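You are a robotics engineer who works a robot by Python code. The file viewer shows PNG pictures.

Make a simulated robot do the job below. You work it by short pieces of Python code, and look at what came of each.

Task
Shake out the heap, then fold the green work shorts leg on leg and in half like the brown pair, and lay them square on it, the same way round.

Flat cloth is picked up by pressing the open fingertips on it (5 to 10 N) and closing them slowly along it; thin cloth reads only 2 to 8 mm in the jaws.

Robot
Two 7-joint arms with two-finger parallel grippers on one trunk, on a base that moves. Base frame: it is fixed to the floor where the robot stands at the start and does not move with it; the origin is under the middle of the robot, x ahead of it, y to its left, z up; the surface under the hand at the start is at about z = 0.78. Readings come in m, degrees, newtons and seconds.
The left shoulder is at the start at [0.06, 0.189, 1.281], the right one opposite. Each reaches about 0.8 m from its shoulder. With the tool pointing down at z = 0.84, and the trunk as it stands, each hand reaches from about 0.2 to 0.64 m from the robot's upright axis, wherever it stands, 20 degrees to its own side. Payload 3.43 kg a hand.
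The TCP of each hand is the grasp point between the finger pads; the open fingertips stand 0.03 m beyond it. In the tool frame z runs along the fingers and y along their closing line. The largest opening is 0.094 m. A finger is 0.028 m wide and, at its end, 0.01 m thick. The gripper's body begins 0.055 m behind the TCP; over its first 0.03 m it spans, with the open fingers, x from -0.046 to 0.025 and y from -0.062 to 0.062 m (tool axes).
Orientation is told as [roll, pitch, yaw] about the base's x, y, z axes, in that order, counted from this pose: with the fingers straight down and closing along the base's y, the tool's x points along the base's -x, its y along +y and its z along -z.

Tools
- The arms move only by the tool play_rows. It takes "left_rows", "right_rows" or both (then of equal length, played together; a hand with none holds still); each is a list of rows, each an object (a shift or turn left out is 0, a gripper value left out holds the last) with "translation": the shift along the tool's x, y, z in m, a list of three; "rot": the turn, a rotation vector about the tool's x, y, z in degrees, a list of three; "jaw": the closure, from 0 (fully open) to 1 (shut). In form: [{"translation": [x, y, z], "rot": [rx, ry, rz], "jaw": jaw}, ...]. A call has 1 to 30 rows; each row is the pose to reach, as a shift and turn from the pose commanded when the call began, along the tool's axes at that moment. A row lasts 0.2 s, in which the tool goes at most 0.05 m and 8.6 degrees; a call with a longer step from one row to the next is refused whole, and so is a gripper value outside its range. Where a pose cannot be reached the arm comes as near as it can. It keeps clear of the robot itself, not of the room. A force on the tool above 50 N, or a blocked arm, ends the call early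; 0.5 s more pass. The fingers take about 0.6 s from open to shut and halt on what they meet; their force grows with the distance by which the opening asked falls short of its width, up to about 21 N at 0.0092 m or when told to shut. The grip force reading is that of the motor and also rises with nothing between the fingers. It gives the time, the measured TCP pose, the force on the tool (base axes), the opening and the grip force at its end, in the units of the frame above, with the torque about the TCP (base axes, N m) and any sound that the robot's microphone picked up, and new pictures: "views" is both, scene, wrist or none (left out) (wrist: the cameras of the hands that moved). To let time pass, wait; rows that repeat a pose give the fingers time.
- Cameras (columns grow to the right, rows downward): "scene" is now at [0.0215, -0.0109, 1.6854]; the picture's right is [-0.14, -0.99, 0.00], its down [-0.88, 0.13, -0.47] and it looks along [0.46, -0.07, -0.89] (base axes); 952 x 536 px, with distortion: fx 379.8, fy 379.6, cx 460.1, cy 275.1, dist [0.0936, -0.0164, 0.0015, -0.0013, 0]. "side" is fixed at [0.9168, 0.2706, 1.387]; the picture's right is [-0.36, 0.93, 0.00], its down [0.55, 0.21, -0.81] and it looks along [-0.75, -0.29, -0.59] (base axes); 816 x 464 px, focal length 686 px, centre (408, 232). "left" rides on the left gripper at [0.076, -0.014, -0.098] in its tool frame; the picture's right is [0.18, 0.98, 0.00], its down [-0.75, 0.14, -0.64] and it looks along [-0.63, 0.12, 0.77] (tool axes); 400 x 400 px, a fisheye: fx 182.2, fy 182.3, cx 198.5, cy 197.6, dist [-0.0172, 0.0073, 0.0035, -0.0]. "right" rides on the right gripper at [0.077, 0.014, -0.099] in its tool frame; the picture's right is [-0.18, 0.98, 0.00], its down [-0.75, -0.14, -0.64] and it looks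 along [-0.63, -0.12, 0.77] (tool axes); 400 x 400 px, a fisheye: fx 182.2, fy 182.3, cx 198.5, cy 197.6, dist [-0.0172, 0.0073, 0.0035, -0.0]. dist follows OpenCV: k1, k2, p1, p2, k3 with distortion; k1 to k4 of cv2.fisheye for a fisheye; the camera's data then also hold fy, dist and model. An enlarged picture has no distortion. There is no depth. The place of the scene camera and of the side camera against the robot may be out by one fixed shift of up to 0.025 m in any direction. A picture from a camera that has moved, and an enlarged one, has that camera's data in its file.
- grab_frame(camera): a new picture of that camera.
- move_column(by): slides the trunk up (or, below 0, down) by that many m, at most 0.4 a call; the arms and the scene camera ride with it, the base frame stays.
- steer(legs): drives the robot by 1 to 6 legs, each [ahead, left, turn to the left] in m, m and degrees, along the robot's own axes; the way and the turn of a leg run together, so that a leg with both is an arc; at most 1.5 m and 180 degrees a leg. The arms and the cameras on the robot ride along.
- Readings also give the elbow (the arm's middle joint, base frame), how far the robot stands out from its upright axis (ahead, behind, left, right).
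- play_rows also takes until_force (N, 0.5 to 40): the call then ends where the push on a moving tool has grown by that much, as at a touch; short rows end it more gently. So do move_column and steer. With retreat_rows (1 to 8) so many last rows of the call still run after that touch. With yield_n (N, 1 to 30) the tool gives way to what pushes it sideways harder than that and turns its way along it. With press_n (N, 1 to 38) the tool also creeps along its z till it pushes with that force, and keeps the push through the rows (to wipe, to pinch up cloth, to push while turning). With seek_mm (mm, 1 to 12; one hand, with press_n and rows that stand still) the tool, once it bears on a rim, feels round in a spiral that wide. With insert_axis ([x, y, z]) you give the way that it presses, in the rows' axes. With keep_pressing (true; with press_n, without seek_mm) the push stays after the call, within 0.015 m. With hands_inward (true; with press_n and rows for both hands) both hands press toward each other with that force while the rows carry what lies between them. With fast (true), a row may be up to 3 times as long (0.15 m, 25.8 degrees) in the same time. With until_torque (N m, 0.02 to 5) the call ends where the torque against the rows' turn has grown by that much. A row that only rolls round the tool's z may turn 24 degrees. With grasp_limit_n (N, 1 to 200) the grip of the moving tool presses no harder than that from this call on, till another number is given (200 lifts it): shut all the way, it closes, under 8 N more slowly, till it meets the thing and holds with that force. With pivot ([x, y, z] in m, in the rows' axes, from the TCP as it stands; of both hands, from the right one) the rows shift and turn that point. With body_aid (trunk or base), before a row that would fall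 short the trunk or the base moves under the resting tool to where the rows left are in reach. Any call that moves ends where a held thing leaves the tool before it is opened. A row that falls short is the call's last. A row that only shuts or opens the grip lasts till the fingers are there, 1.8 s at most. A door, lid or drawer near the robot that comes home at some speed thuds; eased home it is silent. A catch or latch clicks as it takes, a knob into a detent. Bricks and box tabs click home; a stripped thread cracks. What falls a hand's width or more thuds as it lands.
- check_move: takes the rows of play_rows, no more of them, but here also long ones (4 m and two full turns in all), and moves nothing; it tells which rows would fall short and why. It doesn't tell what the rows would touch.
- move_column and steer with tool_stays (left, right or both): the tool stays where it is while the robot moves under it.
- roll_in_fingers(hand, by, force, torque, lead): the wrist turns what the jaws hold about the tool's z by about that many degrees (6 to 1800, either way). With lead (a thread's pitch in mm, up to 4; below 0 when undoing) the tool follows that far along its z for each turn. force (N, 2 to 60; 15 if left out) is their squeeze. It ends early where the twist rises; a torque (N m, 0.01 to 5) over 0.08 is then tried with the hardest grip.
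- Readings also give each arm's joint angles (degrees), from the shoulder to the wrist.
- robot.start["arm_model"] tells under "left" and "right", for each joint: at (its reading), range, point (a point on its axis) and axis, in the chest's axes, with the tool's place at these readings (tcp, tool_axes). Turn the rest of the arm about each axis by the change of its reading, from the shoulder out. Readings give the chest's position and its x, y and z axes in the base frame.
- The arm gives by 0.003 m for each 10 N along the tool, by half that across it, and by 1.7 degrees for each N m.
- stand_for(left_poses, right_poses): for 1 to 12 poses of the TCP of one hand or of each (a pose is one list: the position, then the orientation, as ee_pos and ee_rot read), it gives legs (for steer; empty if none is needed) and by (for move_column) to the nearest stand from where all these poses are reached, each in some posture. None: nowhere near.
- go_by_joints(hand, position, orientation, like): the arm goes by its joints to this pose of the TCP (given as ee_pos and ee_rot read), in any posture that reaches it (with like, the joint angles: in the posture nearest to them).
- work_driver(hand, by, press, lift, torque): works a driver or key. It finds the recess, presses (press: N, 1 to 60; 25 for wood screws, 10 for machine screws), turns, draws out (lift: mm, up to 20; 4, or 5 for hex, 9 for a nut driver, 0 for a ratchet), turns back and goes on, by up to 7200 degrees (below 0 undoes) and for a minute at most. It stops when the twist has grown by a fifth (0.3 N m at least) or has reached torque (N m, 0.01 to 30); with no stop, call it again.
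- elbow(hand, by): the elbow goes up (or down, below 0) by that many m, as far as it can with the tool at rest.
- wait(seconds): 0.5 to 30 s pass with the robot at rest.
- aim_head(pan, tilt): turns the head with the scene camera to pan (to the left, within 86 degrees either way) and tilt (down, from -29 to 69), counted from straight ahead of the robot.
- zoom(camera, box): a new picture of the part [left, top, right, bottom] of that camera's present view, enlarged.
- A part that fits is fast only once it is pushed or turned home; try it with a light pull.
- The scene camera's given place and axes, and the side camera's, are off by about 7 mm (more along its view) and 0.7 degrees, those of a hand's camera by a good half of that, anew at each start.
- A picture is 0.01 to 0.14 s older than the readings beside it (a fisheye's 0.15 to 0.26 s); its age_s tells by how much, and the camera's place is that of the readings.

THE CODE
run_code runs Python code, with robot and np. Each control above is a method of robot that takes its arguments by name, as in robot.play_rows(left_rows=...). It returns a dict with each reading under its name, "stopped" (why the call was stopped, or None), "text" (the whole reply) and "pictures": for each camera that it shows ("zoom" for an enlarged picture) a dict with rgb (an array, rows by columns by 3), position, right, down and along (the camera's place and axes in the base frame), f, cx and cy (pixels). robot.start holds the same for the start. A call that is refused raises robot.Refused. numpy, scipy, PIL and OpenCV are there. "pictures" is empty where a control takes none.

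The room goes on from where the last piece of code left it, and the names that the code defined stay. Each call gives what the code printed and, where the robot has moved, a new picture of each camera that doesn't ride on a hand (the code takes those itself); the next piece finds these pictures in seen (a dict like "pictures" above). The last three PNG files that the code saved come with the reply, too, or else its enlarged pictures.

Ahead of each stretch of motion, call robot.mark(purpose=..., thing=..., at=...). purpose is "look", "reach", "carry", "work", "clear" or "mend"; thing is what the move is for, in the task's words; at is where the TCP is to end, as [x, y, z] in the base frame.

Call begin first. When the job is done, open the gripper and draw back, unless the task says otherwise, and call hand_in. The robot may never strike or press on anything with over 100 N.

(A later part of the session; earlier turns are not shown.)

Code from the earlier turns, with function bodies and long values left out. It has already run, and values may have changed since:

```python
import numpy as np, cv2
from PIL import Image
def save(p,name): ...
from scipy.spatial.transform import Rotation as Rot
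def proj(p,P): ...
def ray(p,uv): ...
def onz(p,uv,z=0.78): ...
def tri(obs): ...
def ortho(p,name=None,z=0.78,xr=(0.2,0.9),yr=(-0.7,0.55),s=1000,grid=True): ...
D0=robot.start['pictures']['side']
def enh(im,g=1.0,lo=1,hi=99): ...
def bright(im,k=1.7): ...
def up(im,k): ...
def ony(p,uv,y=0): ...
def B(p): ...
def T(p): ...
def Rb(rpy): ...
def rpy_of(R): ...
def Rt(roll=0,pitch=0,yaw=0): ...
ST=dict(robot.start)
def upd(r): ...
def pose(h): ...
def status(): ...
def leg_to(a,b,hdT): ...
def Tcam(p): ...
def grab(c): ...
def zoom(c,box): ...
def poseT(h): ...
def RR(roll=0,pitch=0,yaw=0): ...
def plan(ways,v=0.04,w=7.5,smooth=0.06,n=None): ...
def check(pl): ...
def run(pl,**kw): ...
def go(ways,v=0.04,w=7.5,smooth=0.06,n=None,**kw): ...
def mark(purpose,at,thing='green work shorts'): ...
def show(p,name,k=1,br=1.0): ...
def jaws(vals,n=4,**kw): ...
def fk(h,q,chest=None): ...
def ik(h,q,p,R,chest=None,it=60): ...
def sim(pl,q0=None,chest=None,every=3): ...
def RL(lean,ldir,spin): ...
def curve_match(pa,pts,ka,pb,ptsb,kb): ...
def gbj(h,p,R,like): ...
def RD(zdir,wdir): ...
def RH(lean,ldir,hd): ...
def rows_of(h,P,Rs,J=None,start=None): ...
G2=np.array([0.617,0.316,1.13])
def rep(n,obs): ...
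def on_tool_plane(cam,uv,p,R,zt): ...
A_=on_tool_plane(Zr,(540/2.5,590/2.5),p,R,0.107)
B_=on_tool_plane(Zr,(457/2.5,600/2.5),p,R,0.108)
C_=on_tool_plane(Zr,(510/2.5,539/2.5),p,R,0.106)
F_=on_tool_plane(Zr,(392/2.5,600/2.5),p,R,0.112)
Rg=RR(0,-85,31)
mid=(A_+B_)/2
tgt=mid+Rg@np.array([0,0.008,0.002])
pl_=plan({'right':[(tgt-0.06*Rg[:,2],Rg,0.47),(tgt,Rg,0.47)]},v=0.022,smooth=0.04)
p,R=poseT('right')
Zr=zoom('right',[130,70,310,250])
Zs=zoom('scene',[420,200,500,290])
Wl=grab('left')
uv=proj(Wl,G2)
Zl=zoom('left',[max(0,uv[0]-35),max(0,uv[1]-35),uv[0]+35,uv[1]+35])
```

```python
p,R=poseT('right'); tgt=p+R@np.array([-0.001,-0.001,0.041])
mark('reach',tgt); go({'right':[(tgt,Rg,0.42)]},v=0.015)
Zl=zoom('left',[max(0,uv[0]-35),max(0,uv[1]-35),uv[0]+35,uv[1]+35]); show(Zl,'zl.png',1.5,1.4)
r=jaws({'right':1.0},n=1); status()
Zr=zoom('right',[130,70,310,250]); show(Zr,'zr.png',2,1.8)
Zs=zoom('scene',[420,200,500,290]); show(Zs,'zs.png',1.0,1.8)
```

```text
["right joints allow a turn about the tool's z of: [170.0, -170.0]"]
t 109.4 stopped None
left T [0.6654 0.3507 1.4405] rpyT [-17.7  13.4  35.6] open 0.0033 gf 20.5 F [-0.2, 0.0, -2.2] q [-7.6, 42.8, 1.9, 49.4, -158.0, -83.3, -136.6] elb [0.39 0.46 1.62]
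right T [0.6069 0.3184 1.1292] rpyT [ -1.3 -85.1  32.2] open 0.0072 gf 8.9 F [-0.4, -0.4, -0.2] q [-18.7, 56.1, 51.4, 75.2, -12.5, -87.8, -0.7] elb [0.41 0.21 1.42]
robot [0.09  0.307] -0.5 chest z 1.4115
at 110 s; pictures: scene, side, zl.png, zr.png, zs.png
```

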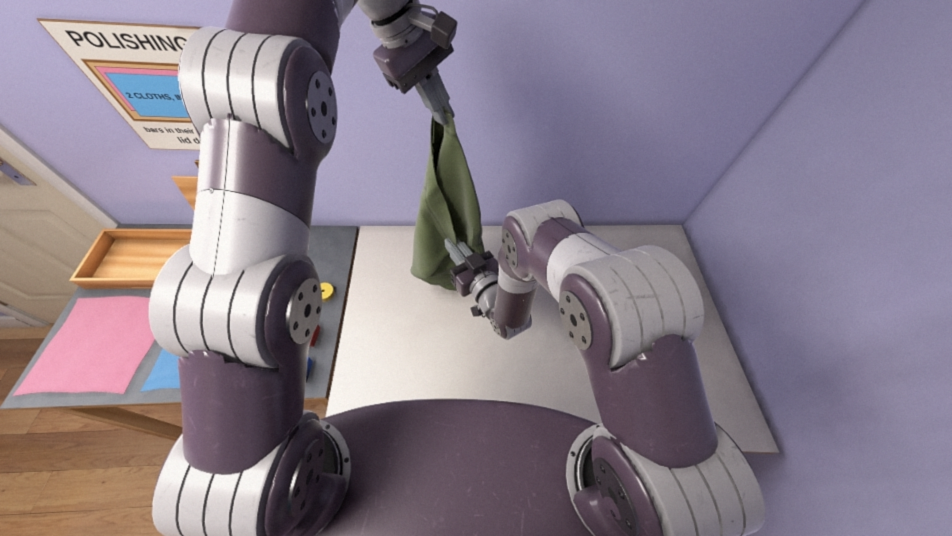

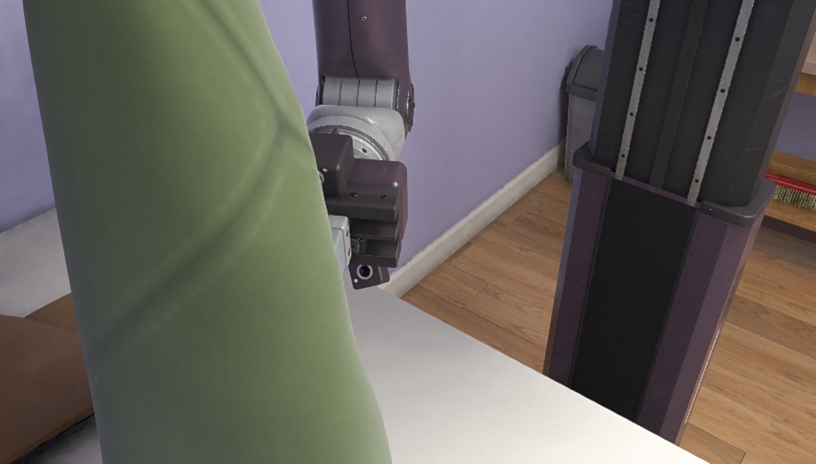

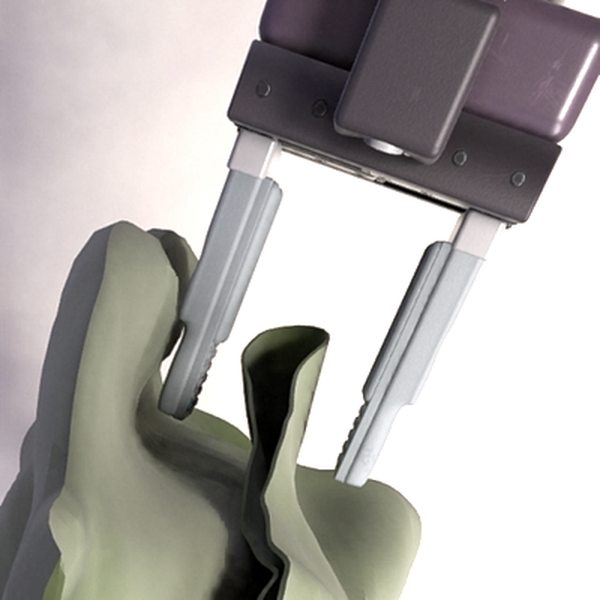

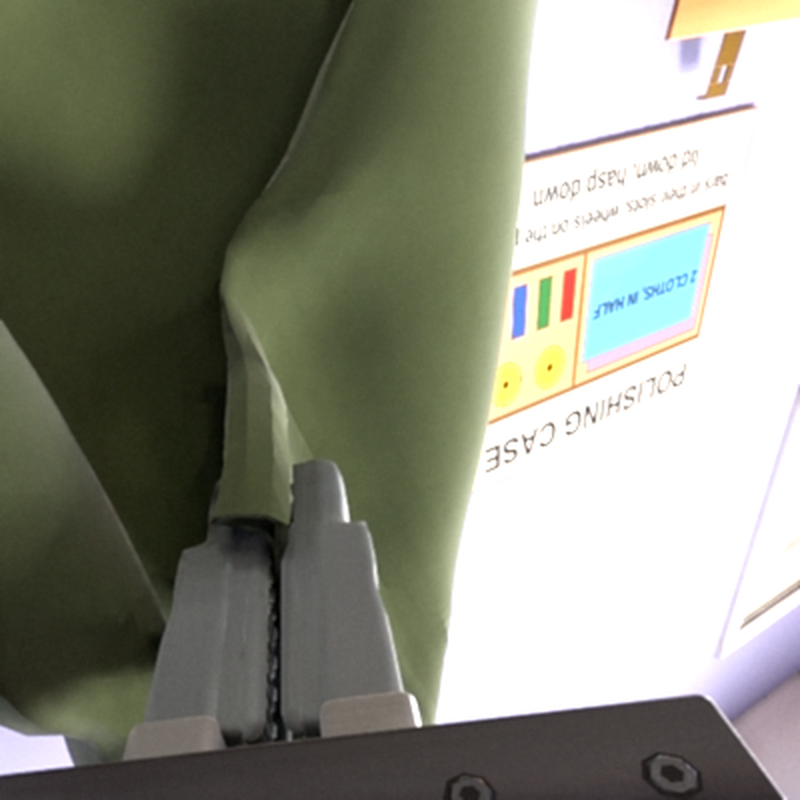

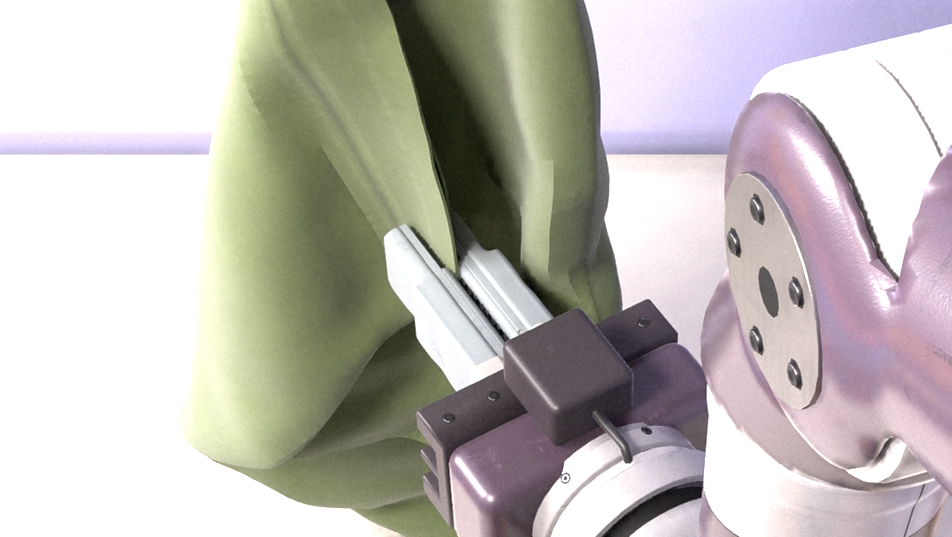

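```python
def j1(h):
    return fk(h,ST[h+'_joint angles'])[2][0]
sh=j1('right'); print(sh)
phi=18.0
def inpl(r,z): return [sh[0]+r*np.cos(np.radians(phi)),sh[1]+r*np.sin(np.radians(phi)),z]
ways={'right':[(inpl(0.44,1.15),RL(72,phi,phi),1.0),(inpl(0.36,1.22),RL(45,phi,phi),1.0),(inpl(0.31,1.29),RL(18,phi,phi),1.0),(inpl(0.29,1.355),RL(18,25,45),1.0)],
      'left':[([0.665,0.36,1.43],RH(22,-90,-275),1.0),([0.655,0.38,1.41],RH(22,-90,-228),1.0),([0.635,0.40,1.38],RH(22,-95,-181),1.0),([0.63,0.41,1.355],RH(22,-100,-135),1.0)]}
pl_=plan(ways,w=8.3); print(len(pl_['left'][0]),np.linalg.norm(pl_['left'][0]-pl_['right'][0],axis=1).round(3)); sim(pl_,every=2); r=check(pl_)
```

```text
[0.15020843 0.11978584 1.31179257]
24 [0.317 0.315 0.313 0.313 0.312 0.31  0.306 0.302 0.297 0.293 0.291 0.288
 0.285 0.282 0.28  0.278 0.278 0.278 0.278 0.278 0.28  0.281 0.284 0.286]
right 0 [-19.  55.  52.  77. -11. -87.  -1.] err 0.000 dq 1 elb [0.41 0.21 1.42]
right 2 [-18.  49.  54.  84.  -7. -86.  -0.] err 0.000 dq 4 elb [0.4  0.2  1.45]
right 4 [-19.  43.  55.  91.  -2. -83.  -0.] err 0.000 dq 4 elb [0.4  0.2  1.47]
right 6 [-19.  35.  55. 100.   0. -78.   0.] err 0.000 dq 5 elb [0.39 0.2  1.51]
right 8 [-18.  24.  52. 111.   0. -67.  -0.] err 0.000 dq 6 elb [0.37 0.19 1.56]
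right 10 [-18.  15.  46. 121.   0. -53.  -0.] err 0.000 dq 8 elb [0.34 0.18 1.61]
right 12 [-18.   8.  39. 128.   0. -35.  -0.] err 0.000 dq 9 elb [0.3  0.17 1.65]
right 14 [-18.   3.  31. 131.   0. -16.  -0.] err 0.000 dq 10 elb [0.27 0.16 1.68]
right 16 [-18.   0.  24. 131.   0.   3.  -0.] err 0.000 dq 9 elb [0.24 0.15 1.7 ]
right 18 [-18.  -3.  20. 132.   2.  13.  -8.] err 0.000 dq 7 elb [0.22 0.14 1.71]
right 20 [-17.  -6.  18. 133.   5.  18. -20.] err 0.000 dq 6 elb [0.2  0.13 1.72]
right 22 [-16. -10.  15. 133.   6.  24. -32.] err 0.000 dq 5 elb [0.17 0.13 1.72]
right 23 [-16. -11.  15. 133.   6.  25. -34.] err 0.000 dq 3 elb [0.17 0.12 1.72]
left 0 [  -7.   43.    2.   49. -158.  -83. -133.] err 0.000 dq 4 elb [0.4  0.46 1.61]
left 2 [  -7.   43.    2.   50. -158.  -83. -117.] err 0.000 dq 8 elb [0.4  0.47 1.62]
left 4 [  -7.   43.    2.   51. -158.  -82. -101.] err 0.000 dq 8 elb [0.39 0.47 1.62]
left 6 [  -6.   42.    2.   53. -158.  -80.  -86.] err 0.000 dq 8 elb [0.39 0.47 1.62]
left 8 [  -6.   41.    3.   56. -158.  -79.  -71.] err 0.000 dq 7 elb [0.39 0.47 1.62]
left 10 [  -5.   39.    4.   59. -157.  -77.  -56.] err 0.000 dq 7 elb [0.39 0.48 1.63]
left 12 [  -4.   38.    5.   62. -157.  -75.  -42.] err 0.000 dq 7 elb [0.38 0.48 1.63]
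left 14 [  -3.   37.    6.   65. -157.  -74.  -27.] err 0.000 dq 7 elb [0.38 0.48 1.63]
left 16 [  -3.   36.    7.   67. -157.  -72.  -12.] err 0.000 dq 7 elb [0.38 0.49 1.63]
left 18 [  -2.   36.    7.   69. -157.  -71.    3.] err 0.000 dq 8 elb [0.38 0.49 1.63]
left 20 [  -2.   36.    7.   70. -157.  -71.   18.] err 0.000 dq 8 elb [0.38 0.49 1.63]
left 22 [  -1.   37.    7.   70. -157.  -70.   34.] err 0.000 dq 8 elb [0.38 0.49 1.63]
left 23 [  -1.   37.    7.   71. -157.  -70.   37.] err 0.000 dq 4 elb [0.38 0.49 1.63]
every row is in reach
at 113 s; pictures: scene, side
```

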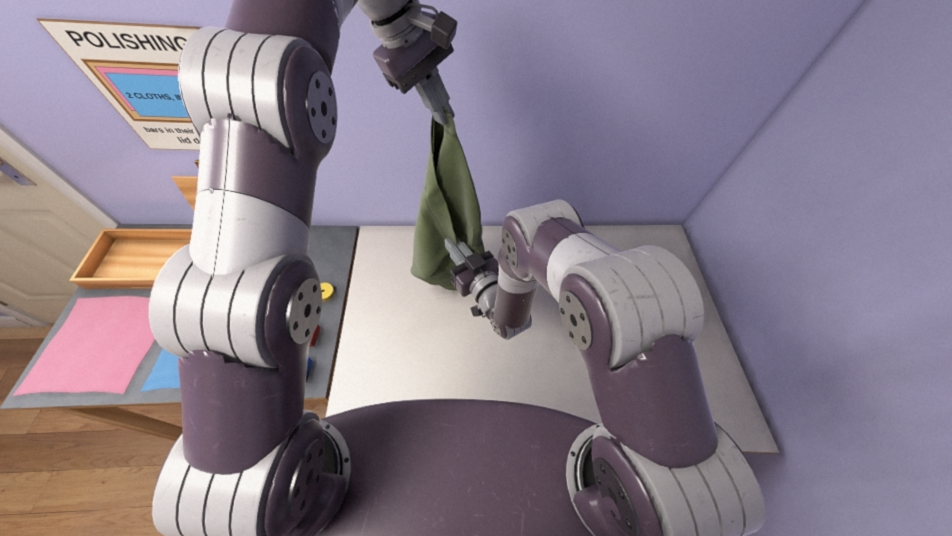

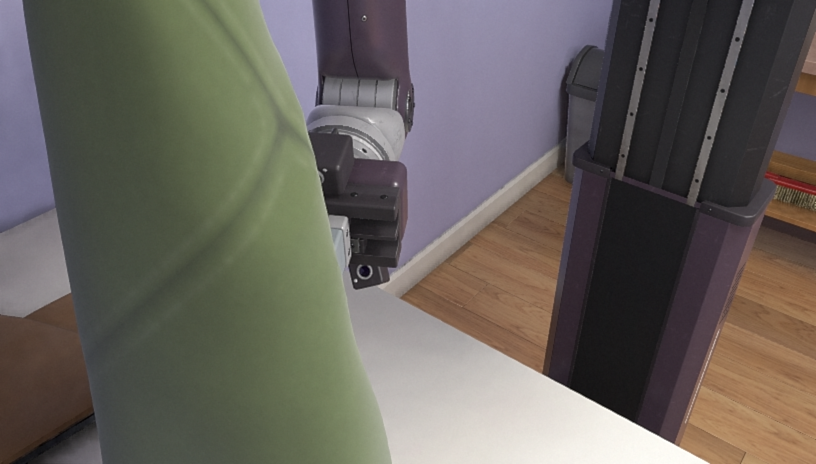

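```python
mark('work',inpl(0.29,1.355)); run(pl_); status()
Zs=zoom('scene',[330,100,680,400]); show(Zs,'zs.png',1.5,1.6)
Wl=grab('left'); Wr=grab('right'); Image.fromarray(up(bright(np.hstack([Wl['rgb'],Wr['rgb']]),1.4),2)).save('w.png')
```

```text
["left joints allow a turn about the tool's z of: [210.0, -130.0]", "right joints allow a turn about the tool's z of: [210.0, -130.0]"]
t 118.1 stopped None
left T [0.6295 0.4097 1.3556] rpyT [  13.1  -17.8 -137. ] open 0.0033 gf 21.4 F [-0.1, 0.0, -0.8] q [-1.3, 36.2, 8.2, 70.3, -156.8, -70.0, 37.5] elb [0.38 0.49 1.63]
right T [0.4251 0.2074 1.3546] rpyT [ -6.3 -17.   46.2] open 0.0069 gf 8.9 F [0.0, -0.3, -1.4] q [-15.6, -10.8, 14.4, 133.3, 7.4, 25.3, -36.0] elb [0.16 0.12 1.72]
robot [0.09  0.307] -0.5 chest z 1.4115
at 119 s; pictures: scene, side, zs.png, w.png
```

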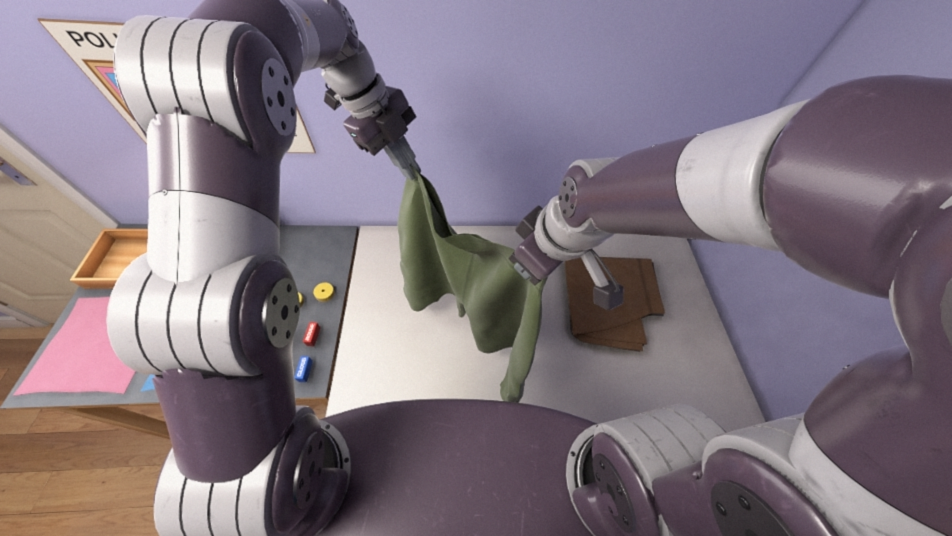

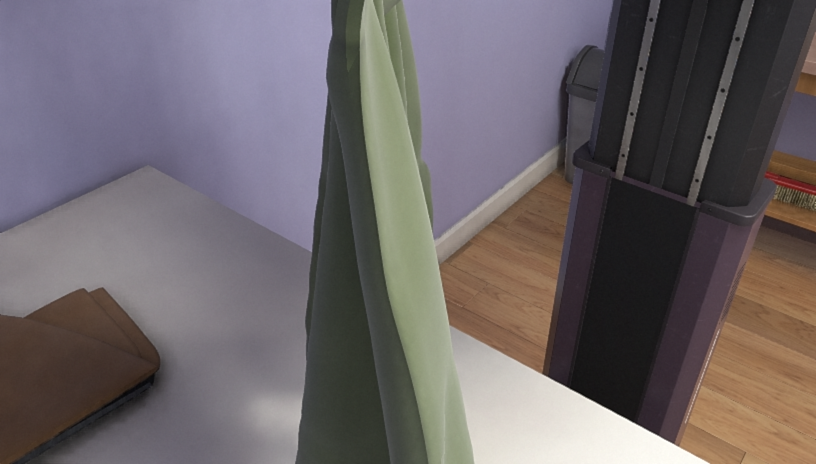

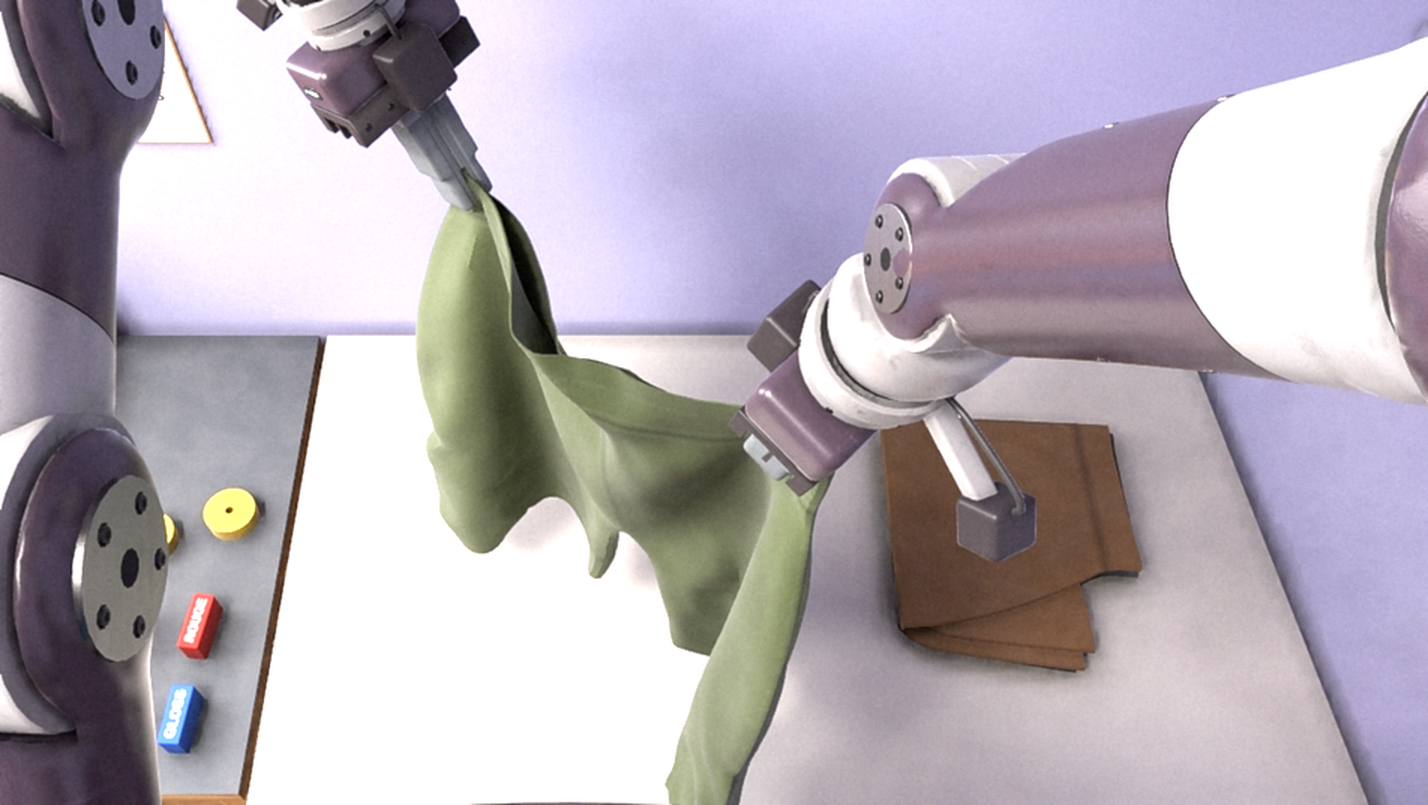

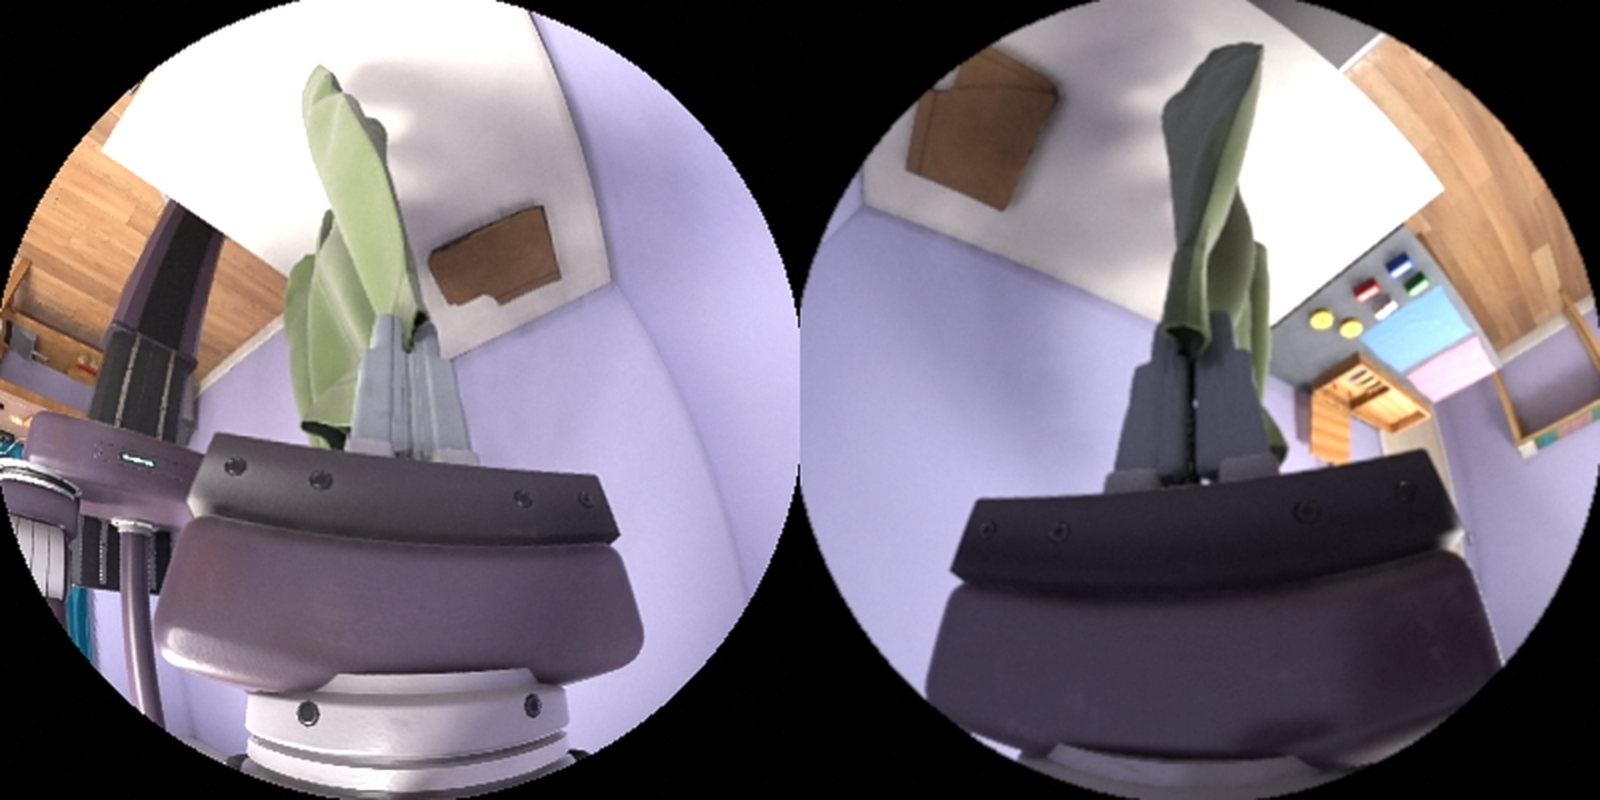

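```python
pL,RL_=poseT('left'); pR,RR_=poseT('right'); u=(pL-pR); u[2]=0; u/=np.linalg.norm(u)
mark('work',pR-0.03*u)
go({'left':[(pL+0.05*u,RL_,1.0)],'right':[(pR-0.03*u,RR_,1.0)]},v=0.008,until_force=2.0); status()
pL,RL_=poseT('left'); pR,RR_=poseT('right'); print(np.linalg.norm(pL-pR), np.linalg.norm(pL+0.02*RL_[:,2]-pR-0.02*RR_[:,2]))
Zs=zoom('scene',[330,100,680,430]); show(Zs,'zs.png',1.5,1.6)
```

```text
STOPPED stopped in row 6 (right hand): the force on the tool changed by as much as was asked; the commanded pose now lies on the row's line, as far along as the tool got
["left joints allow a turn about the tool's z of: [210.0, -130.0]", "right joints allow a turn about the tool's z of: [210.0, -130.0]", "stopped in row 6 (right hand): the force on the tool changed by as much as was asked; the commanded pose now lies on the row's line, as far along as the tool got"]
t 121.2 stopped stopped in row 6 (right hand): the force on the tool changed by as much as was asked; the commanded pose now lies on the row's line, as far along as the tool got
left T [0.6498 0.4294 1.3553] rpyT [  13.1  -17.8 -137.1] open 0.0033 gf 20.3 F [-1.3, -0.9, -0.8] q [1.1, 41.5, 6.0, 63.8, -157.5, -74.1, 36.8] elb [0.4  0.5  1.61]
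right T [0.413  0.1956 1.3546] rpyT [ -6.2 -17.   46.2] open 0.0069 gf 9.0 F [1.2, 0.4, -1.1] q [-13.4, -13.6, 14.6, 136.0, 9.0, 25.5, -39.6] elb [0.15 0.12 1.72]
robot [0.09  0.307] -0.5 chest z 1.4115
0.3328618632405942 0.3209125190876979
at 121 s; pictures: scene, side, zs.png
```

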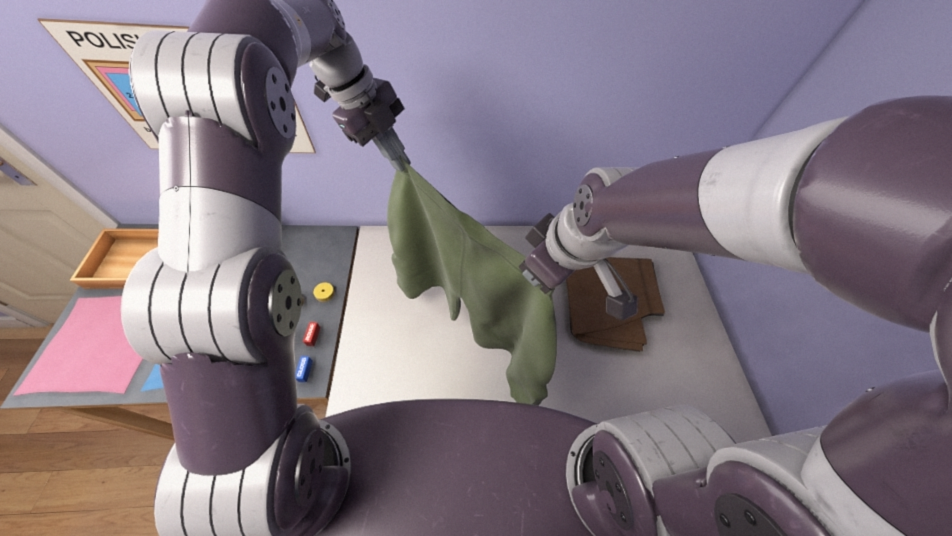

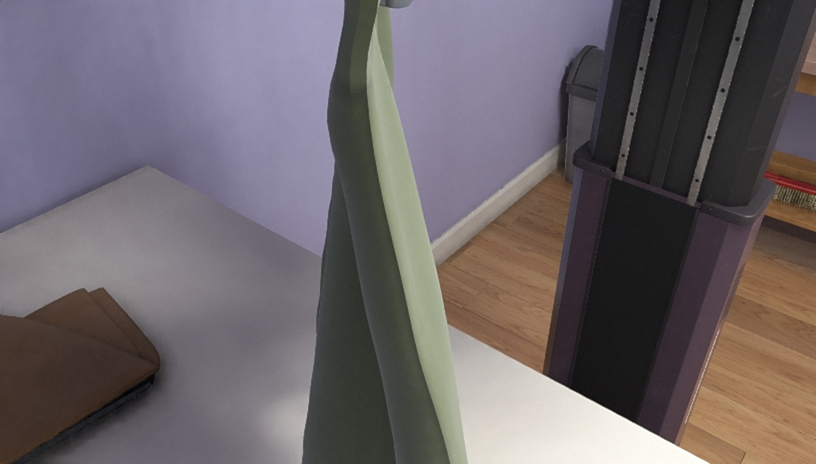

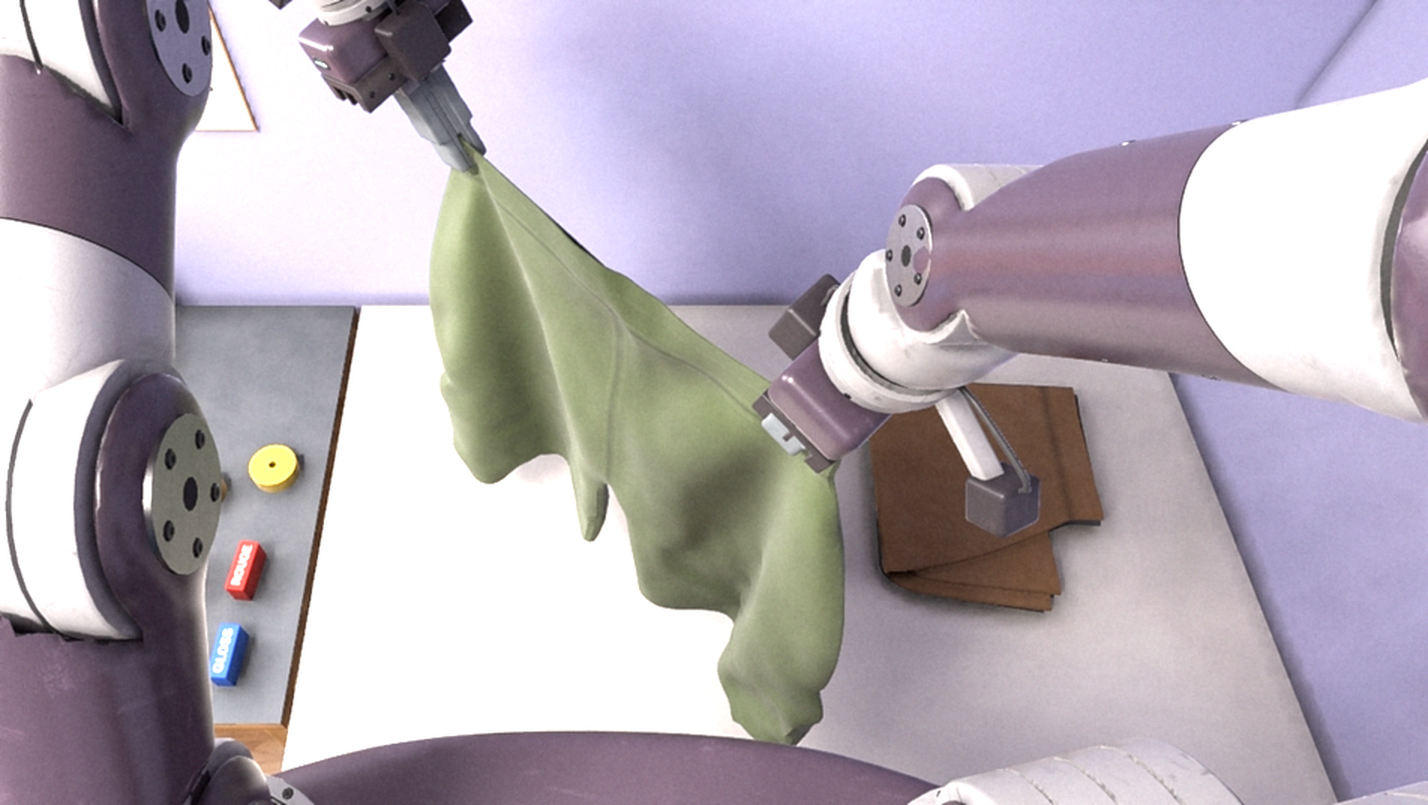

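```python
gL=pL+0.02*RL_[:,2]; gR=pR+0.02*RR_[:,2]; M=(gL+gR)/2; nn=np.cross(u,[0,0,1])
for name,uv in [('crotch',(608,482)),('inner L',(592,540)),('outer L',(485,482)),('hemL',(545,455)),('inner R',(650,600)),('hemR',(730,612)),('outer R',(790,742)),('outer R2',(820,700))]:
    r_=ray(Zs,np.array(uv)/1.5); t=((M-Zs['position'])@nn)/(r_@nn); X=Zs['position']+t*r_; print(name,X.round(3),'lat %.3f down %.3f'%((X-M)@u,M[2]-X[2]))
Zr=zoom('right',[150,0,300,150]); show(Zr,'zr.png',2,1.6)
Zl=zoom('left',[100,10,250,160]); show(Zl,'zl.png',2,1.4)
```

```text
crotch [0.531 0.308 1.069] lat -0.004 down 0.267
inner L [0.548 0.325 0.909] lat 0.020 down 0.427
outer L [0.686 0.461 0.786] lat 0.215 down 0.550
hemL [0.594 0.37  1.009] lat 0.086 down 0.327
inner R [0.487 0.264 0.893] lat -0.066 down 0.443
hemR [0.422 0.2   1.028] lat -0.157 down 0.308
outer R [0.349 0.127 0.864] lat -0.260 down 0.472
outer R2 [0.348 0.126 1.014] lat -0.261 down 0.322
at 125 s; pictures: zr.png, zl.png
```

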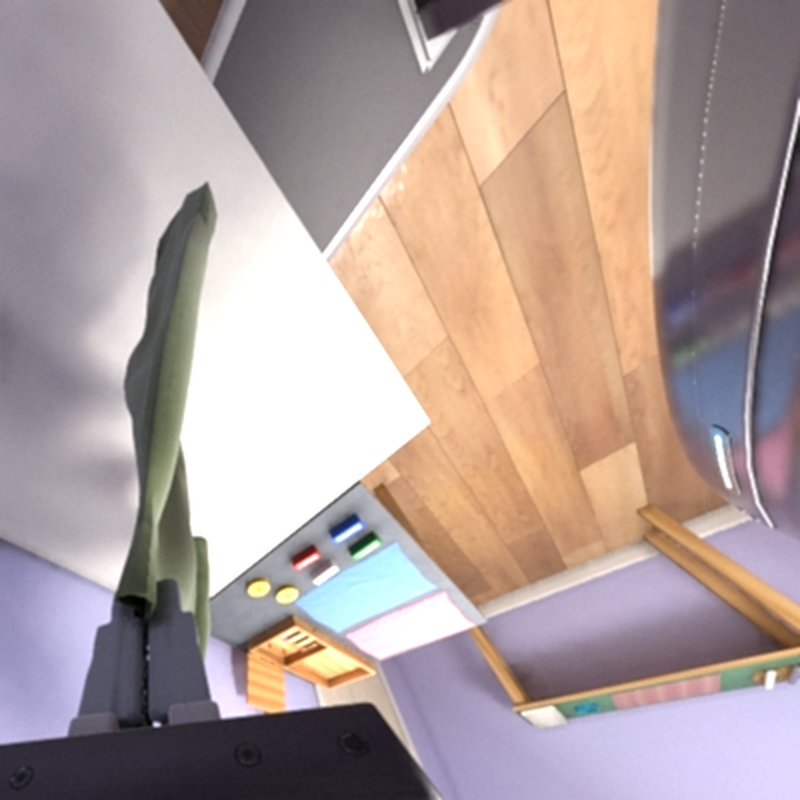

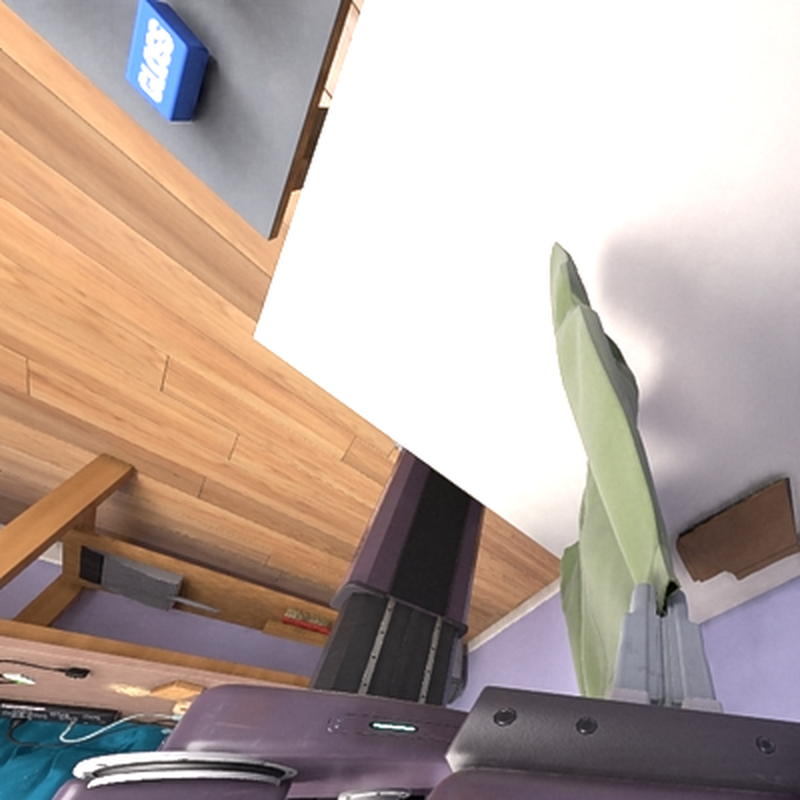

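```python
D0T=Tcam(D0); print('bench',onz(D0T,(690,60),0.8),onz(D0T,(660,175),0.25))
psi=-70.; dv=np.array([np.cos(np.radians(psi)),np.sin(np.radians(psi)),0]); nv=np.array([-dv[1],dv[0],0]); Z3=np.array([0,0,1.])
ZT=0.783
Cw=np.array([0.462,0.525,0]); HW=0.161; STOT=0.49
def tilt(ld,li,h):
    """fingers lean by ld toward the hems and by li toward the other hand"""
    w=-nv if h=='left' else nv
    zd=np.cos(np.radians(li))*(-Z3*np.cos(np.radians(ld))+dv*np.sin(np.radians(ld)))+w*np.sin(np.radians(li))
    return RD(zd,w)
def hands(s,hh,ldL,ldR,liL=0,liR=0):
    M=Cw+dv*(STOT-s)+Z3*(ZT+hh); o={}
    for h,sg,ld,li in(('left',1,ldL,liL),('right',-1,ldR,liR)):
        R=tilt(ld,li,h); o[h]=(M+sg*HW*nv-0.02*R[:,2],R,1.0)
    return o
def chest_at(a,b,hd,z): return Rot.from_euler('z',hd,degrees=True).as_matrix(),np.array([a,b,z])
def test(seq,chest,q):
    q=dict(q)
    for k in seq:
        o=hands(*k)
        for h in o:
            q[h],e=ik(h,q[h],o[h][0],o[h][1],chest,it=150); el=fk(h,q[h],chest)[2][3]; print(k[:2],h,q[h].round(0),'e %.3f'%e,'elbow rel',(chest[0].T@(el-chest[1])).round(2))
    return q
q={h:ST[h+'_joint angles'] for h in('left','right')}
q=test([(0.08,0.58,40,20,0,12)],chest_at(0.08,0.24,-12,1.41),q)
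q=test([(0,0.58,48,25,-3,10)],chest_at(0.08,0.24,-12,1.41),q)
q=test([(0,0.48,48,25,-3,10),(0.07,0.43,45,25,0,8),(0.29,0.20,45,20,0,0)],chest_at(0.08,0.24,-12,1.31),q)
q=test([(0.29,0.20,45,20,0,0),(0.49,0.025,40,25,0,0)],chest_at(0.0,0.49,-12,1.31),q)
```

```text
bench [-0.74174681  0.09736903  0.8       ] [-1.17390856 -0.03140812  0.25      ]
(0.08, 0.58) left [   3.   48.    6.   54. -139.  -58.   11.] e 0.000 elbow rel [0.32 0.2  0.17]
(0.08, 0.58) right [-31.   0.  13. 117. -30.  41.  18.] e 0.000 elbow rel [ 0.12 -0.15  0.31]
(0, 0.58) left [  -3.   55.    4.   46. -132.  -51.   12.] e 0.000 elbow rel [0.34 0.18 0.14]
(0, 0.58) right [-19.   3.  13. 114. -36.  39.  11.] e 0.000 elbow rel [ 0.14 -0.16  0.3 ]
(0, 0.48) left [  -3.   55.    4.   46. -132.  -51.   12.] e 0.000 elbow rel [0.34 0.18 0.14]
(0, 0.48) right [-19.   3.  13. 114. -36.  39.  11.] e 0.000 elbow rel [ 0.14 -0.16  0.3 ]
(0.07, 0.43) left [   4.   49.   12.   56. -128.  -52.   -1.] e 0.000 elbow rel [0.33 0.21 0.15]
(0.07, 0.43) right [-32.   6.  18. 115. -41.  39.  31.] e 0.000 elbow rel [ 0.15 -0.13  0.29]
(0.29, 0.2) left [  28.   61.   29.   58. -115.  -51.  -47.] e 0.000 elbow rel [0.32 0.33 0.04]
(0.29, 0.2) right [-63.  46.  26.  87. -31.  35.  58.] e 0.000 elbow rel [0.18 0.06 0.13]
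(0.29, 0.2) left [  -1.   83.    9.   38. -116.  -42.  -14.] e 0.000 elbow rel [ 0.37  0.18 -0.02]
(0.29, 0.2) right [-22.  35.  39.  95. -68.  21.  57.] e 0.000 elbow rel [ 0.29 -0.09  0.14]
(0.49, 0.025) left [  19.  102.   13.   30. -117.  -45.  -37.] e 0.000 elbow rel [ 0.33  0.28 -0.13]
(0.49, 0.025) right [-58.  74.  34.  63. -49.  30.  73.] e 0.000 elbow rel [ 0.21  0.06 -0.04]
at 125 s; pictures: none, as the robot has not moved
```

```python
o=hands(0.05,0.575,42,20,0,10)
mark('carry',o['left'][0])
lg=leg_to(0.08,0.24,-12); print(lg); upd(robot.steer(legs=[lg])); status()
def gp(h):
    p,R=poseT(h); return p+0.02*R[:,2]
def plan_gp(keys,v=0.04,w=7.5,smooth=0.06,n=None,width=2*HW):
    """both hands through the key poses; the grip points keep their distance"""
    pl=plan({h:[k[h] for k in keys] for h in('left','right')},v,w,smooth,n)
    for i in range(len(pl['left'][0])):
        a=pl['left'][0][i]+0.02*pl['left'][1][i][:,2]; b=pl['right'][0][i]+0.02*pl['right'][1][i][:,2]; L=np.linalg.norm(a-b); c=(a-b)/L*(width-L)/2
        pl['left'][0][i]+=c; pl['right'][0][i]-=c
    return pl
pl_=plan_gp([o],v=0.03,w=6); r=check(pl_)
if 'every row' in r['text']:
    run(pl_); status(); print(np.linalg.norm(gp('left')-gp('right')))
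    offs=[(0.045,0.035),(-0.06,-0.03),(0.055,0.045),(-0.06,-0.03),(0.055,0.045),(-0.05,-0.025),(0.02,0.01),(0,0),(0,0)]
    sh_={h:(np.array([o[h][0]+a*dv+b*Z3 for a,b in offs]),np.array([o[h][1]]*len(offs)),[1.0]*len(offs)) for h in o}
    r=check(sh_)
```

```text
[-0.002474695106225721, -0.06789216732830207, -11.500000000000002]
t 126.4 stopped None
left T [0.6506 0.2428 1.3558] rpyT [  13.   -17.7 -148.6] open 0.0033 gf 20.9 F [-1.4, -0.4, -0.7] q [1.0, 41.3, 6.1, 64.0, -157.5, -73.9, 36.9] elb [0.42 0.37 1.61]
right T [0.3726 0.0614 1.3546] rpyT [ -6.2 -17.2  34.6] open 0.0069 gf 9.0 F [1.0, 0.0, -1.1] q [-13.4, -13.6, 14.6, 136.0, 9.1, 25.5, -39.7] elb [0.1  0.04 1.72]
robot [0.081 0.239] -11.9 chest z 1.4115
every row is in reach
["left joints allow a turn about the tool's z of: [190.0, -160.0]", "right joints allow a turn about the tool's z of: [160.0, -180.0]"]
t 128.4 stopped None
left T [0.7599 0.1827 1.3728] rpyT [  42.1   -0.2 -159.9] open 0.0033 gf 20.9 F [-1.5, -0.1, -0.4] q [1.1, 50.6, 5.6, 50.7, -136.6, -57.1, 11.6] elb [0.45 0.36 1.57]
right T [0.4573 0.0654 1.376 ] rpyT [-20.5  -9.4  23.3] open 0.0066 gf 8.7 F [1.6, -0.1, -1.5] q [-26.1, 1.5, 13.2, 115.6, -29.5, 40.8, 13.8] elb [0.18 0.06 1.72]
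robot [0.081 0.24 ] -11.9 chest z 1.4115
0.32101620339778897
every row is in reach
at 129 s; pictures: scene, side
```

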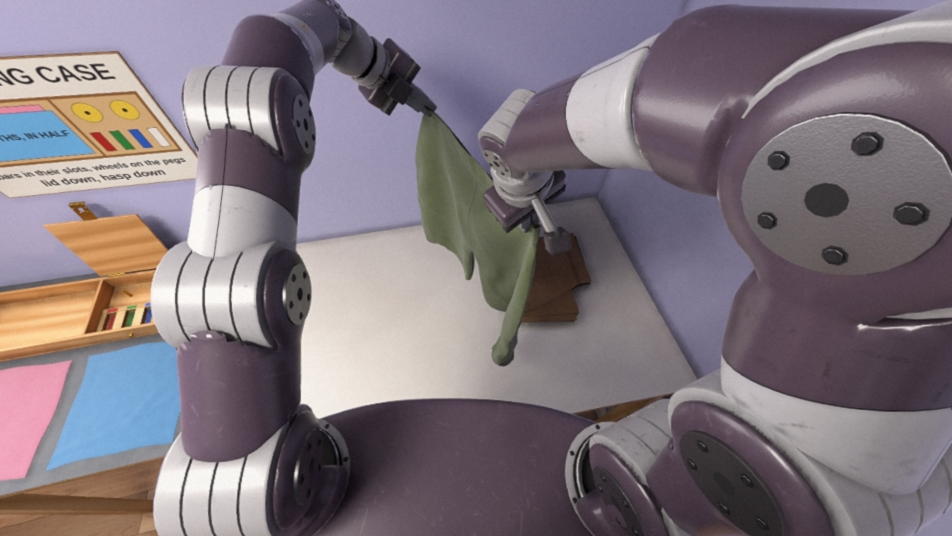

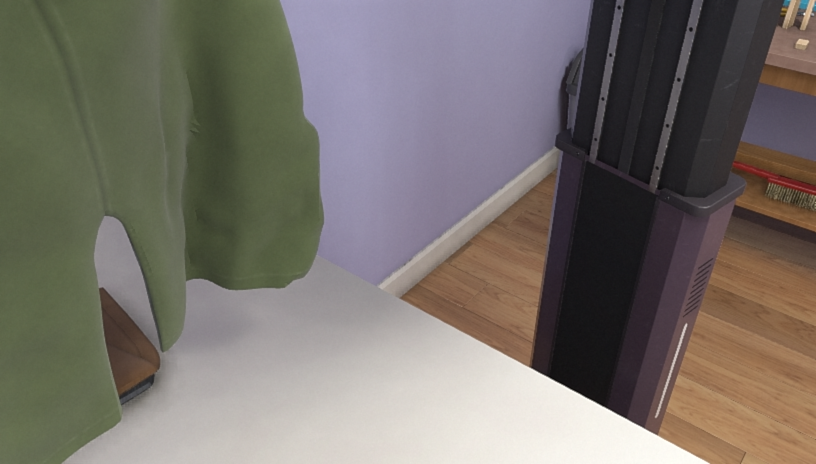

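```python
for h,sg in(('left',-1),('right',1)): sh_[h][0][:-1]+=sg*0.003*nv
mark('work',o['left'][0]); run(sh_,fast=True); status()
D=grab('side'); show(D,'d0.png',1,1.3)
upd(robot.wait(seconds=1.5))
Zs=zoom('scene',[380,90,620,390]); show(Zs,'zs.png',1.5,1.5)
```

```text
["left joints allow a turn about the tool's z of: [190.0, -160.0]", "right joints allow a turn about the tool's z of: [160.0, -180.0]"]
t 134.0 stopped None
left T [0.7593 0.1811 1.3734] rpyT [ 4.200e+01  1.000e-01 -1.603e+02] open 0.0033 gf 20.8 F [-0.4, 0.0, -0.7] q [0.7, 51.2, 4.9, 50.7, -136.9, -57.0, 11.6] elb [0.45 0.36 1.57]
right T [0.4551 0.0631 1.3771] rpyT [-20.2  -9.2  23.6] open 0.0063 gf 8.1 F [1.3, 0.0, -1.3] q [-25.1, 1.5, 12.8, 116.3, -28.9, 40.2, 12.1] elb [0.17 0.06 1.72]
robot [0.081 0.24 ] -11.9 chest z 1.4131
at 136 s; pictures: scene, side, d0.png, zs.png
```

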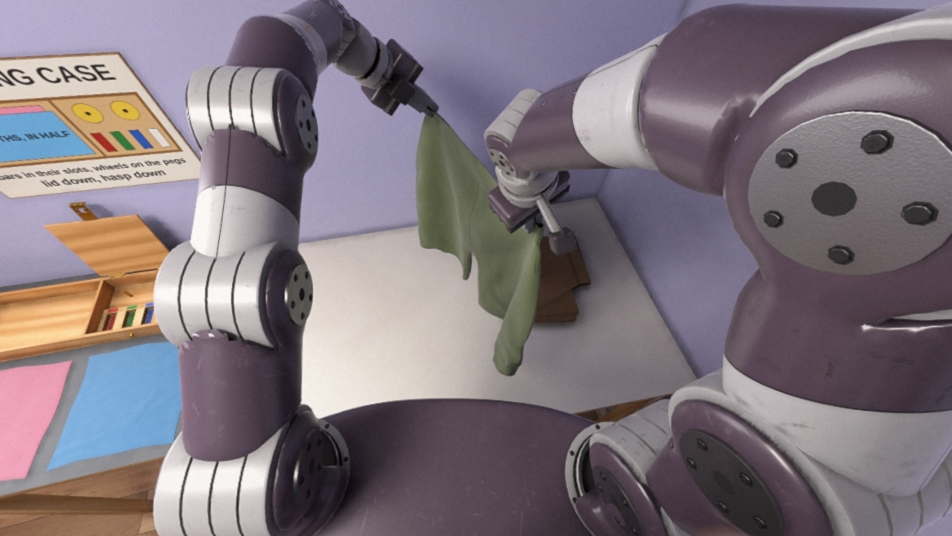

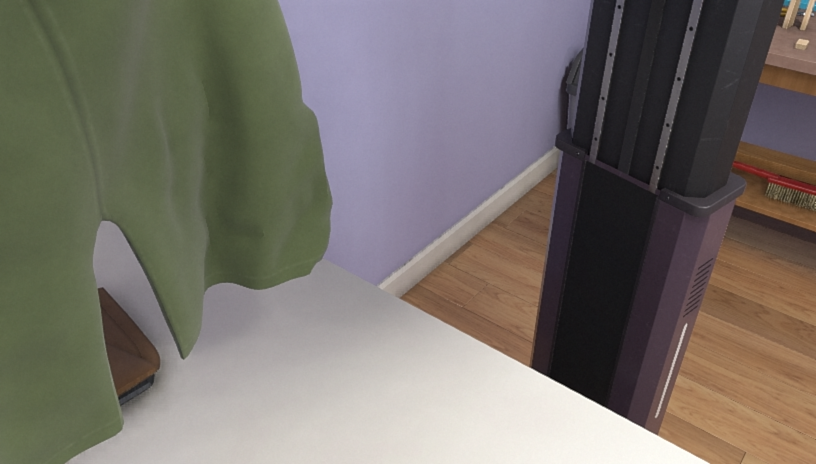

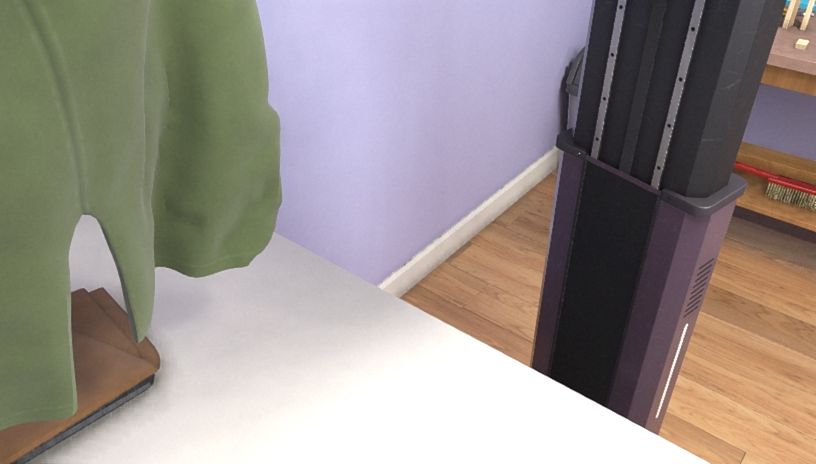

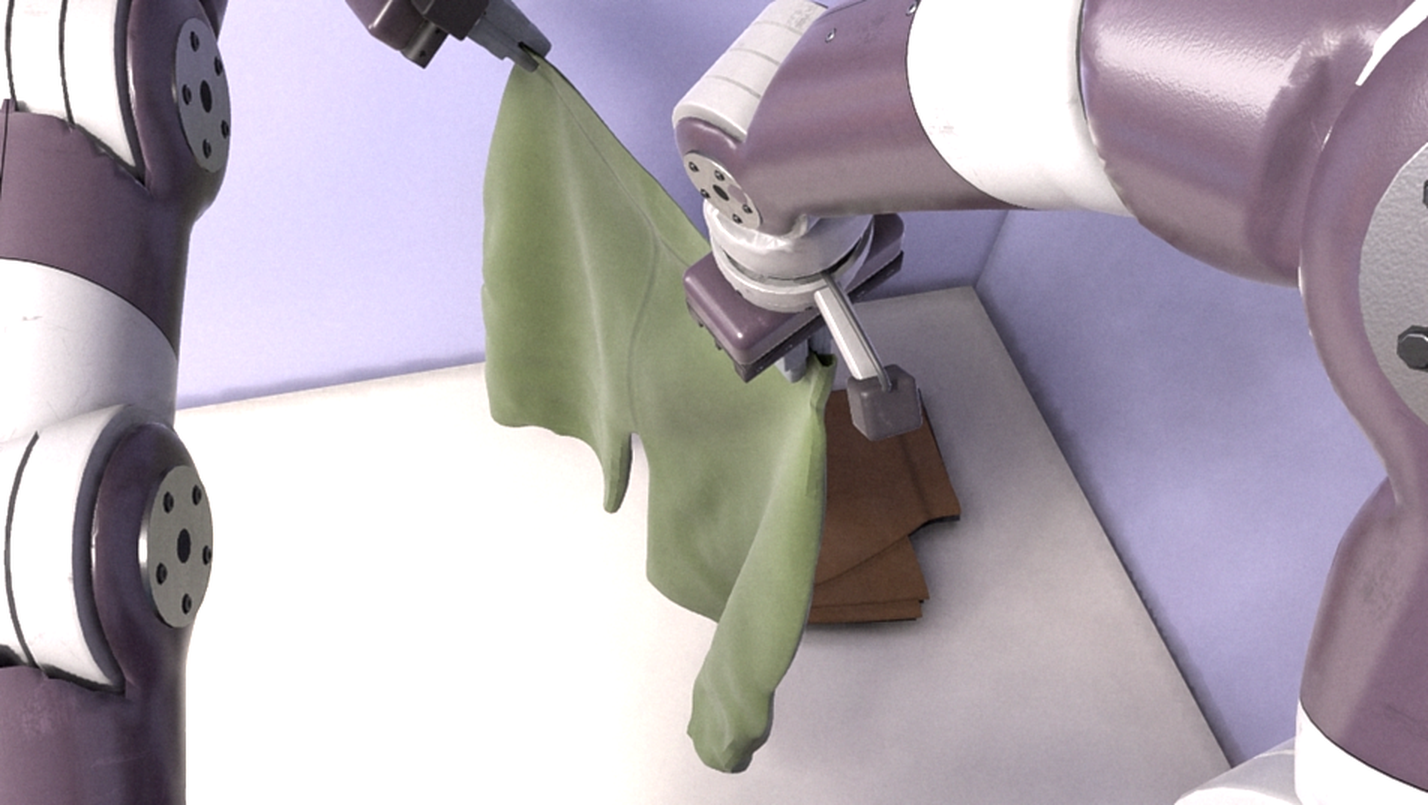

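```python
D=seen['side']; D=Tcam(D); S=Tcam(seen['scene'])
print(tri([(D,(185,358)),(S,(480,306))]),tri([(D,(121,428)),(S,(466,279))]),tri([(D,(104,220)),(S,(473,253))]),gp('left'),gp('right'))
print(tri([(D,(312,272)),(S,(508,375))]))
```

```text
(array([0.56566633, 0.08381715, 0.90203637]), [0.001273455386144926, 0.0012734553861449562]) (array([0.65292424, 0.10652712, 0.90347316]), [0.003213750519220045, 0.0032137505192200012]) (array([0.60810527, 0.10052858, 1.09469626]), [0.0006588672192985667, 0.0006588672192986467]) [0.76421659 0.16640794 1.35801379] [0.46100263 0.05586624 1.35794791]
(array([0.37525077, 0.05631051, 0.87452182]), [3.141790020080838e-05, 3.141790020084743e-05])
at 136 s; pictures: none, as the robot has not moved
```

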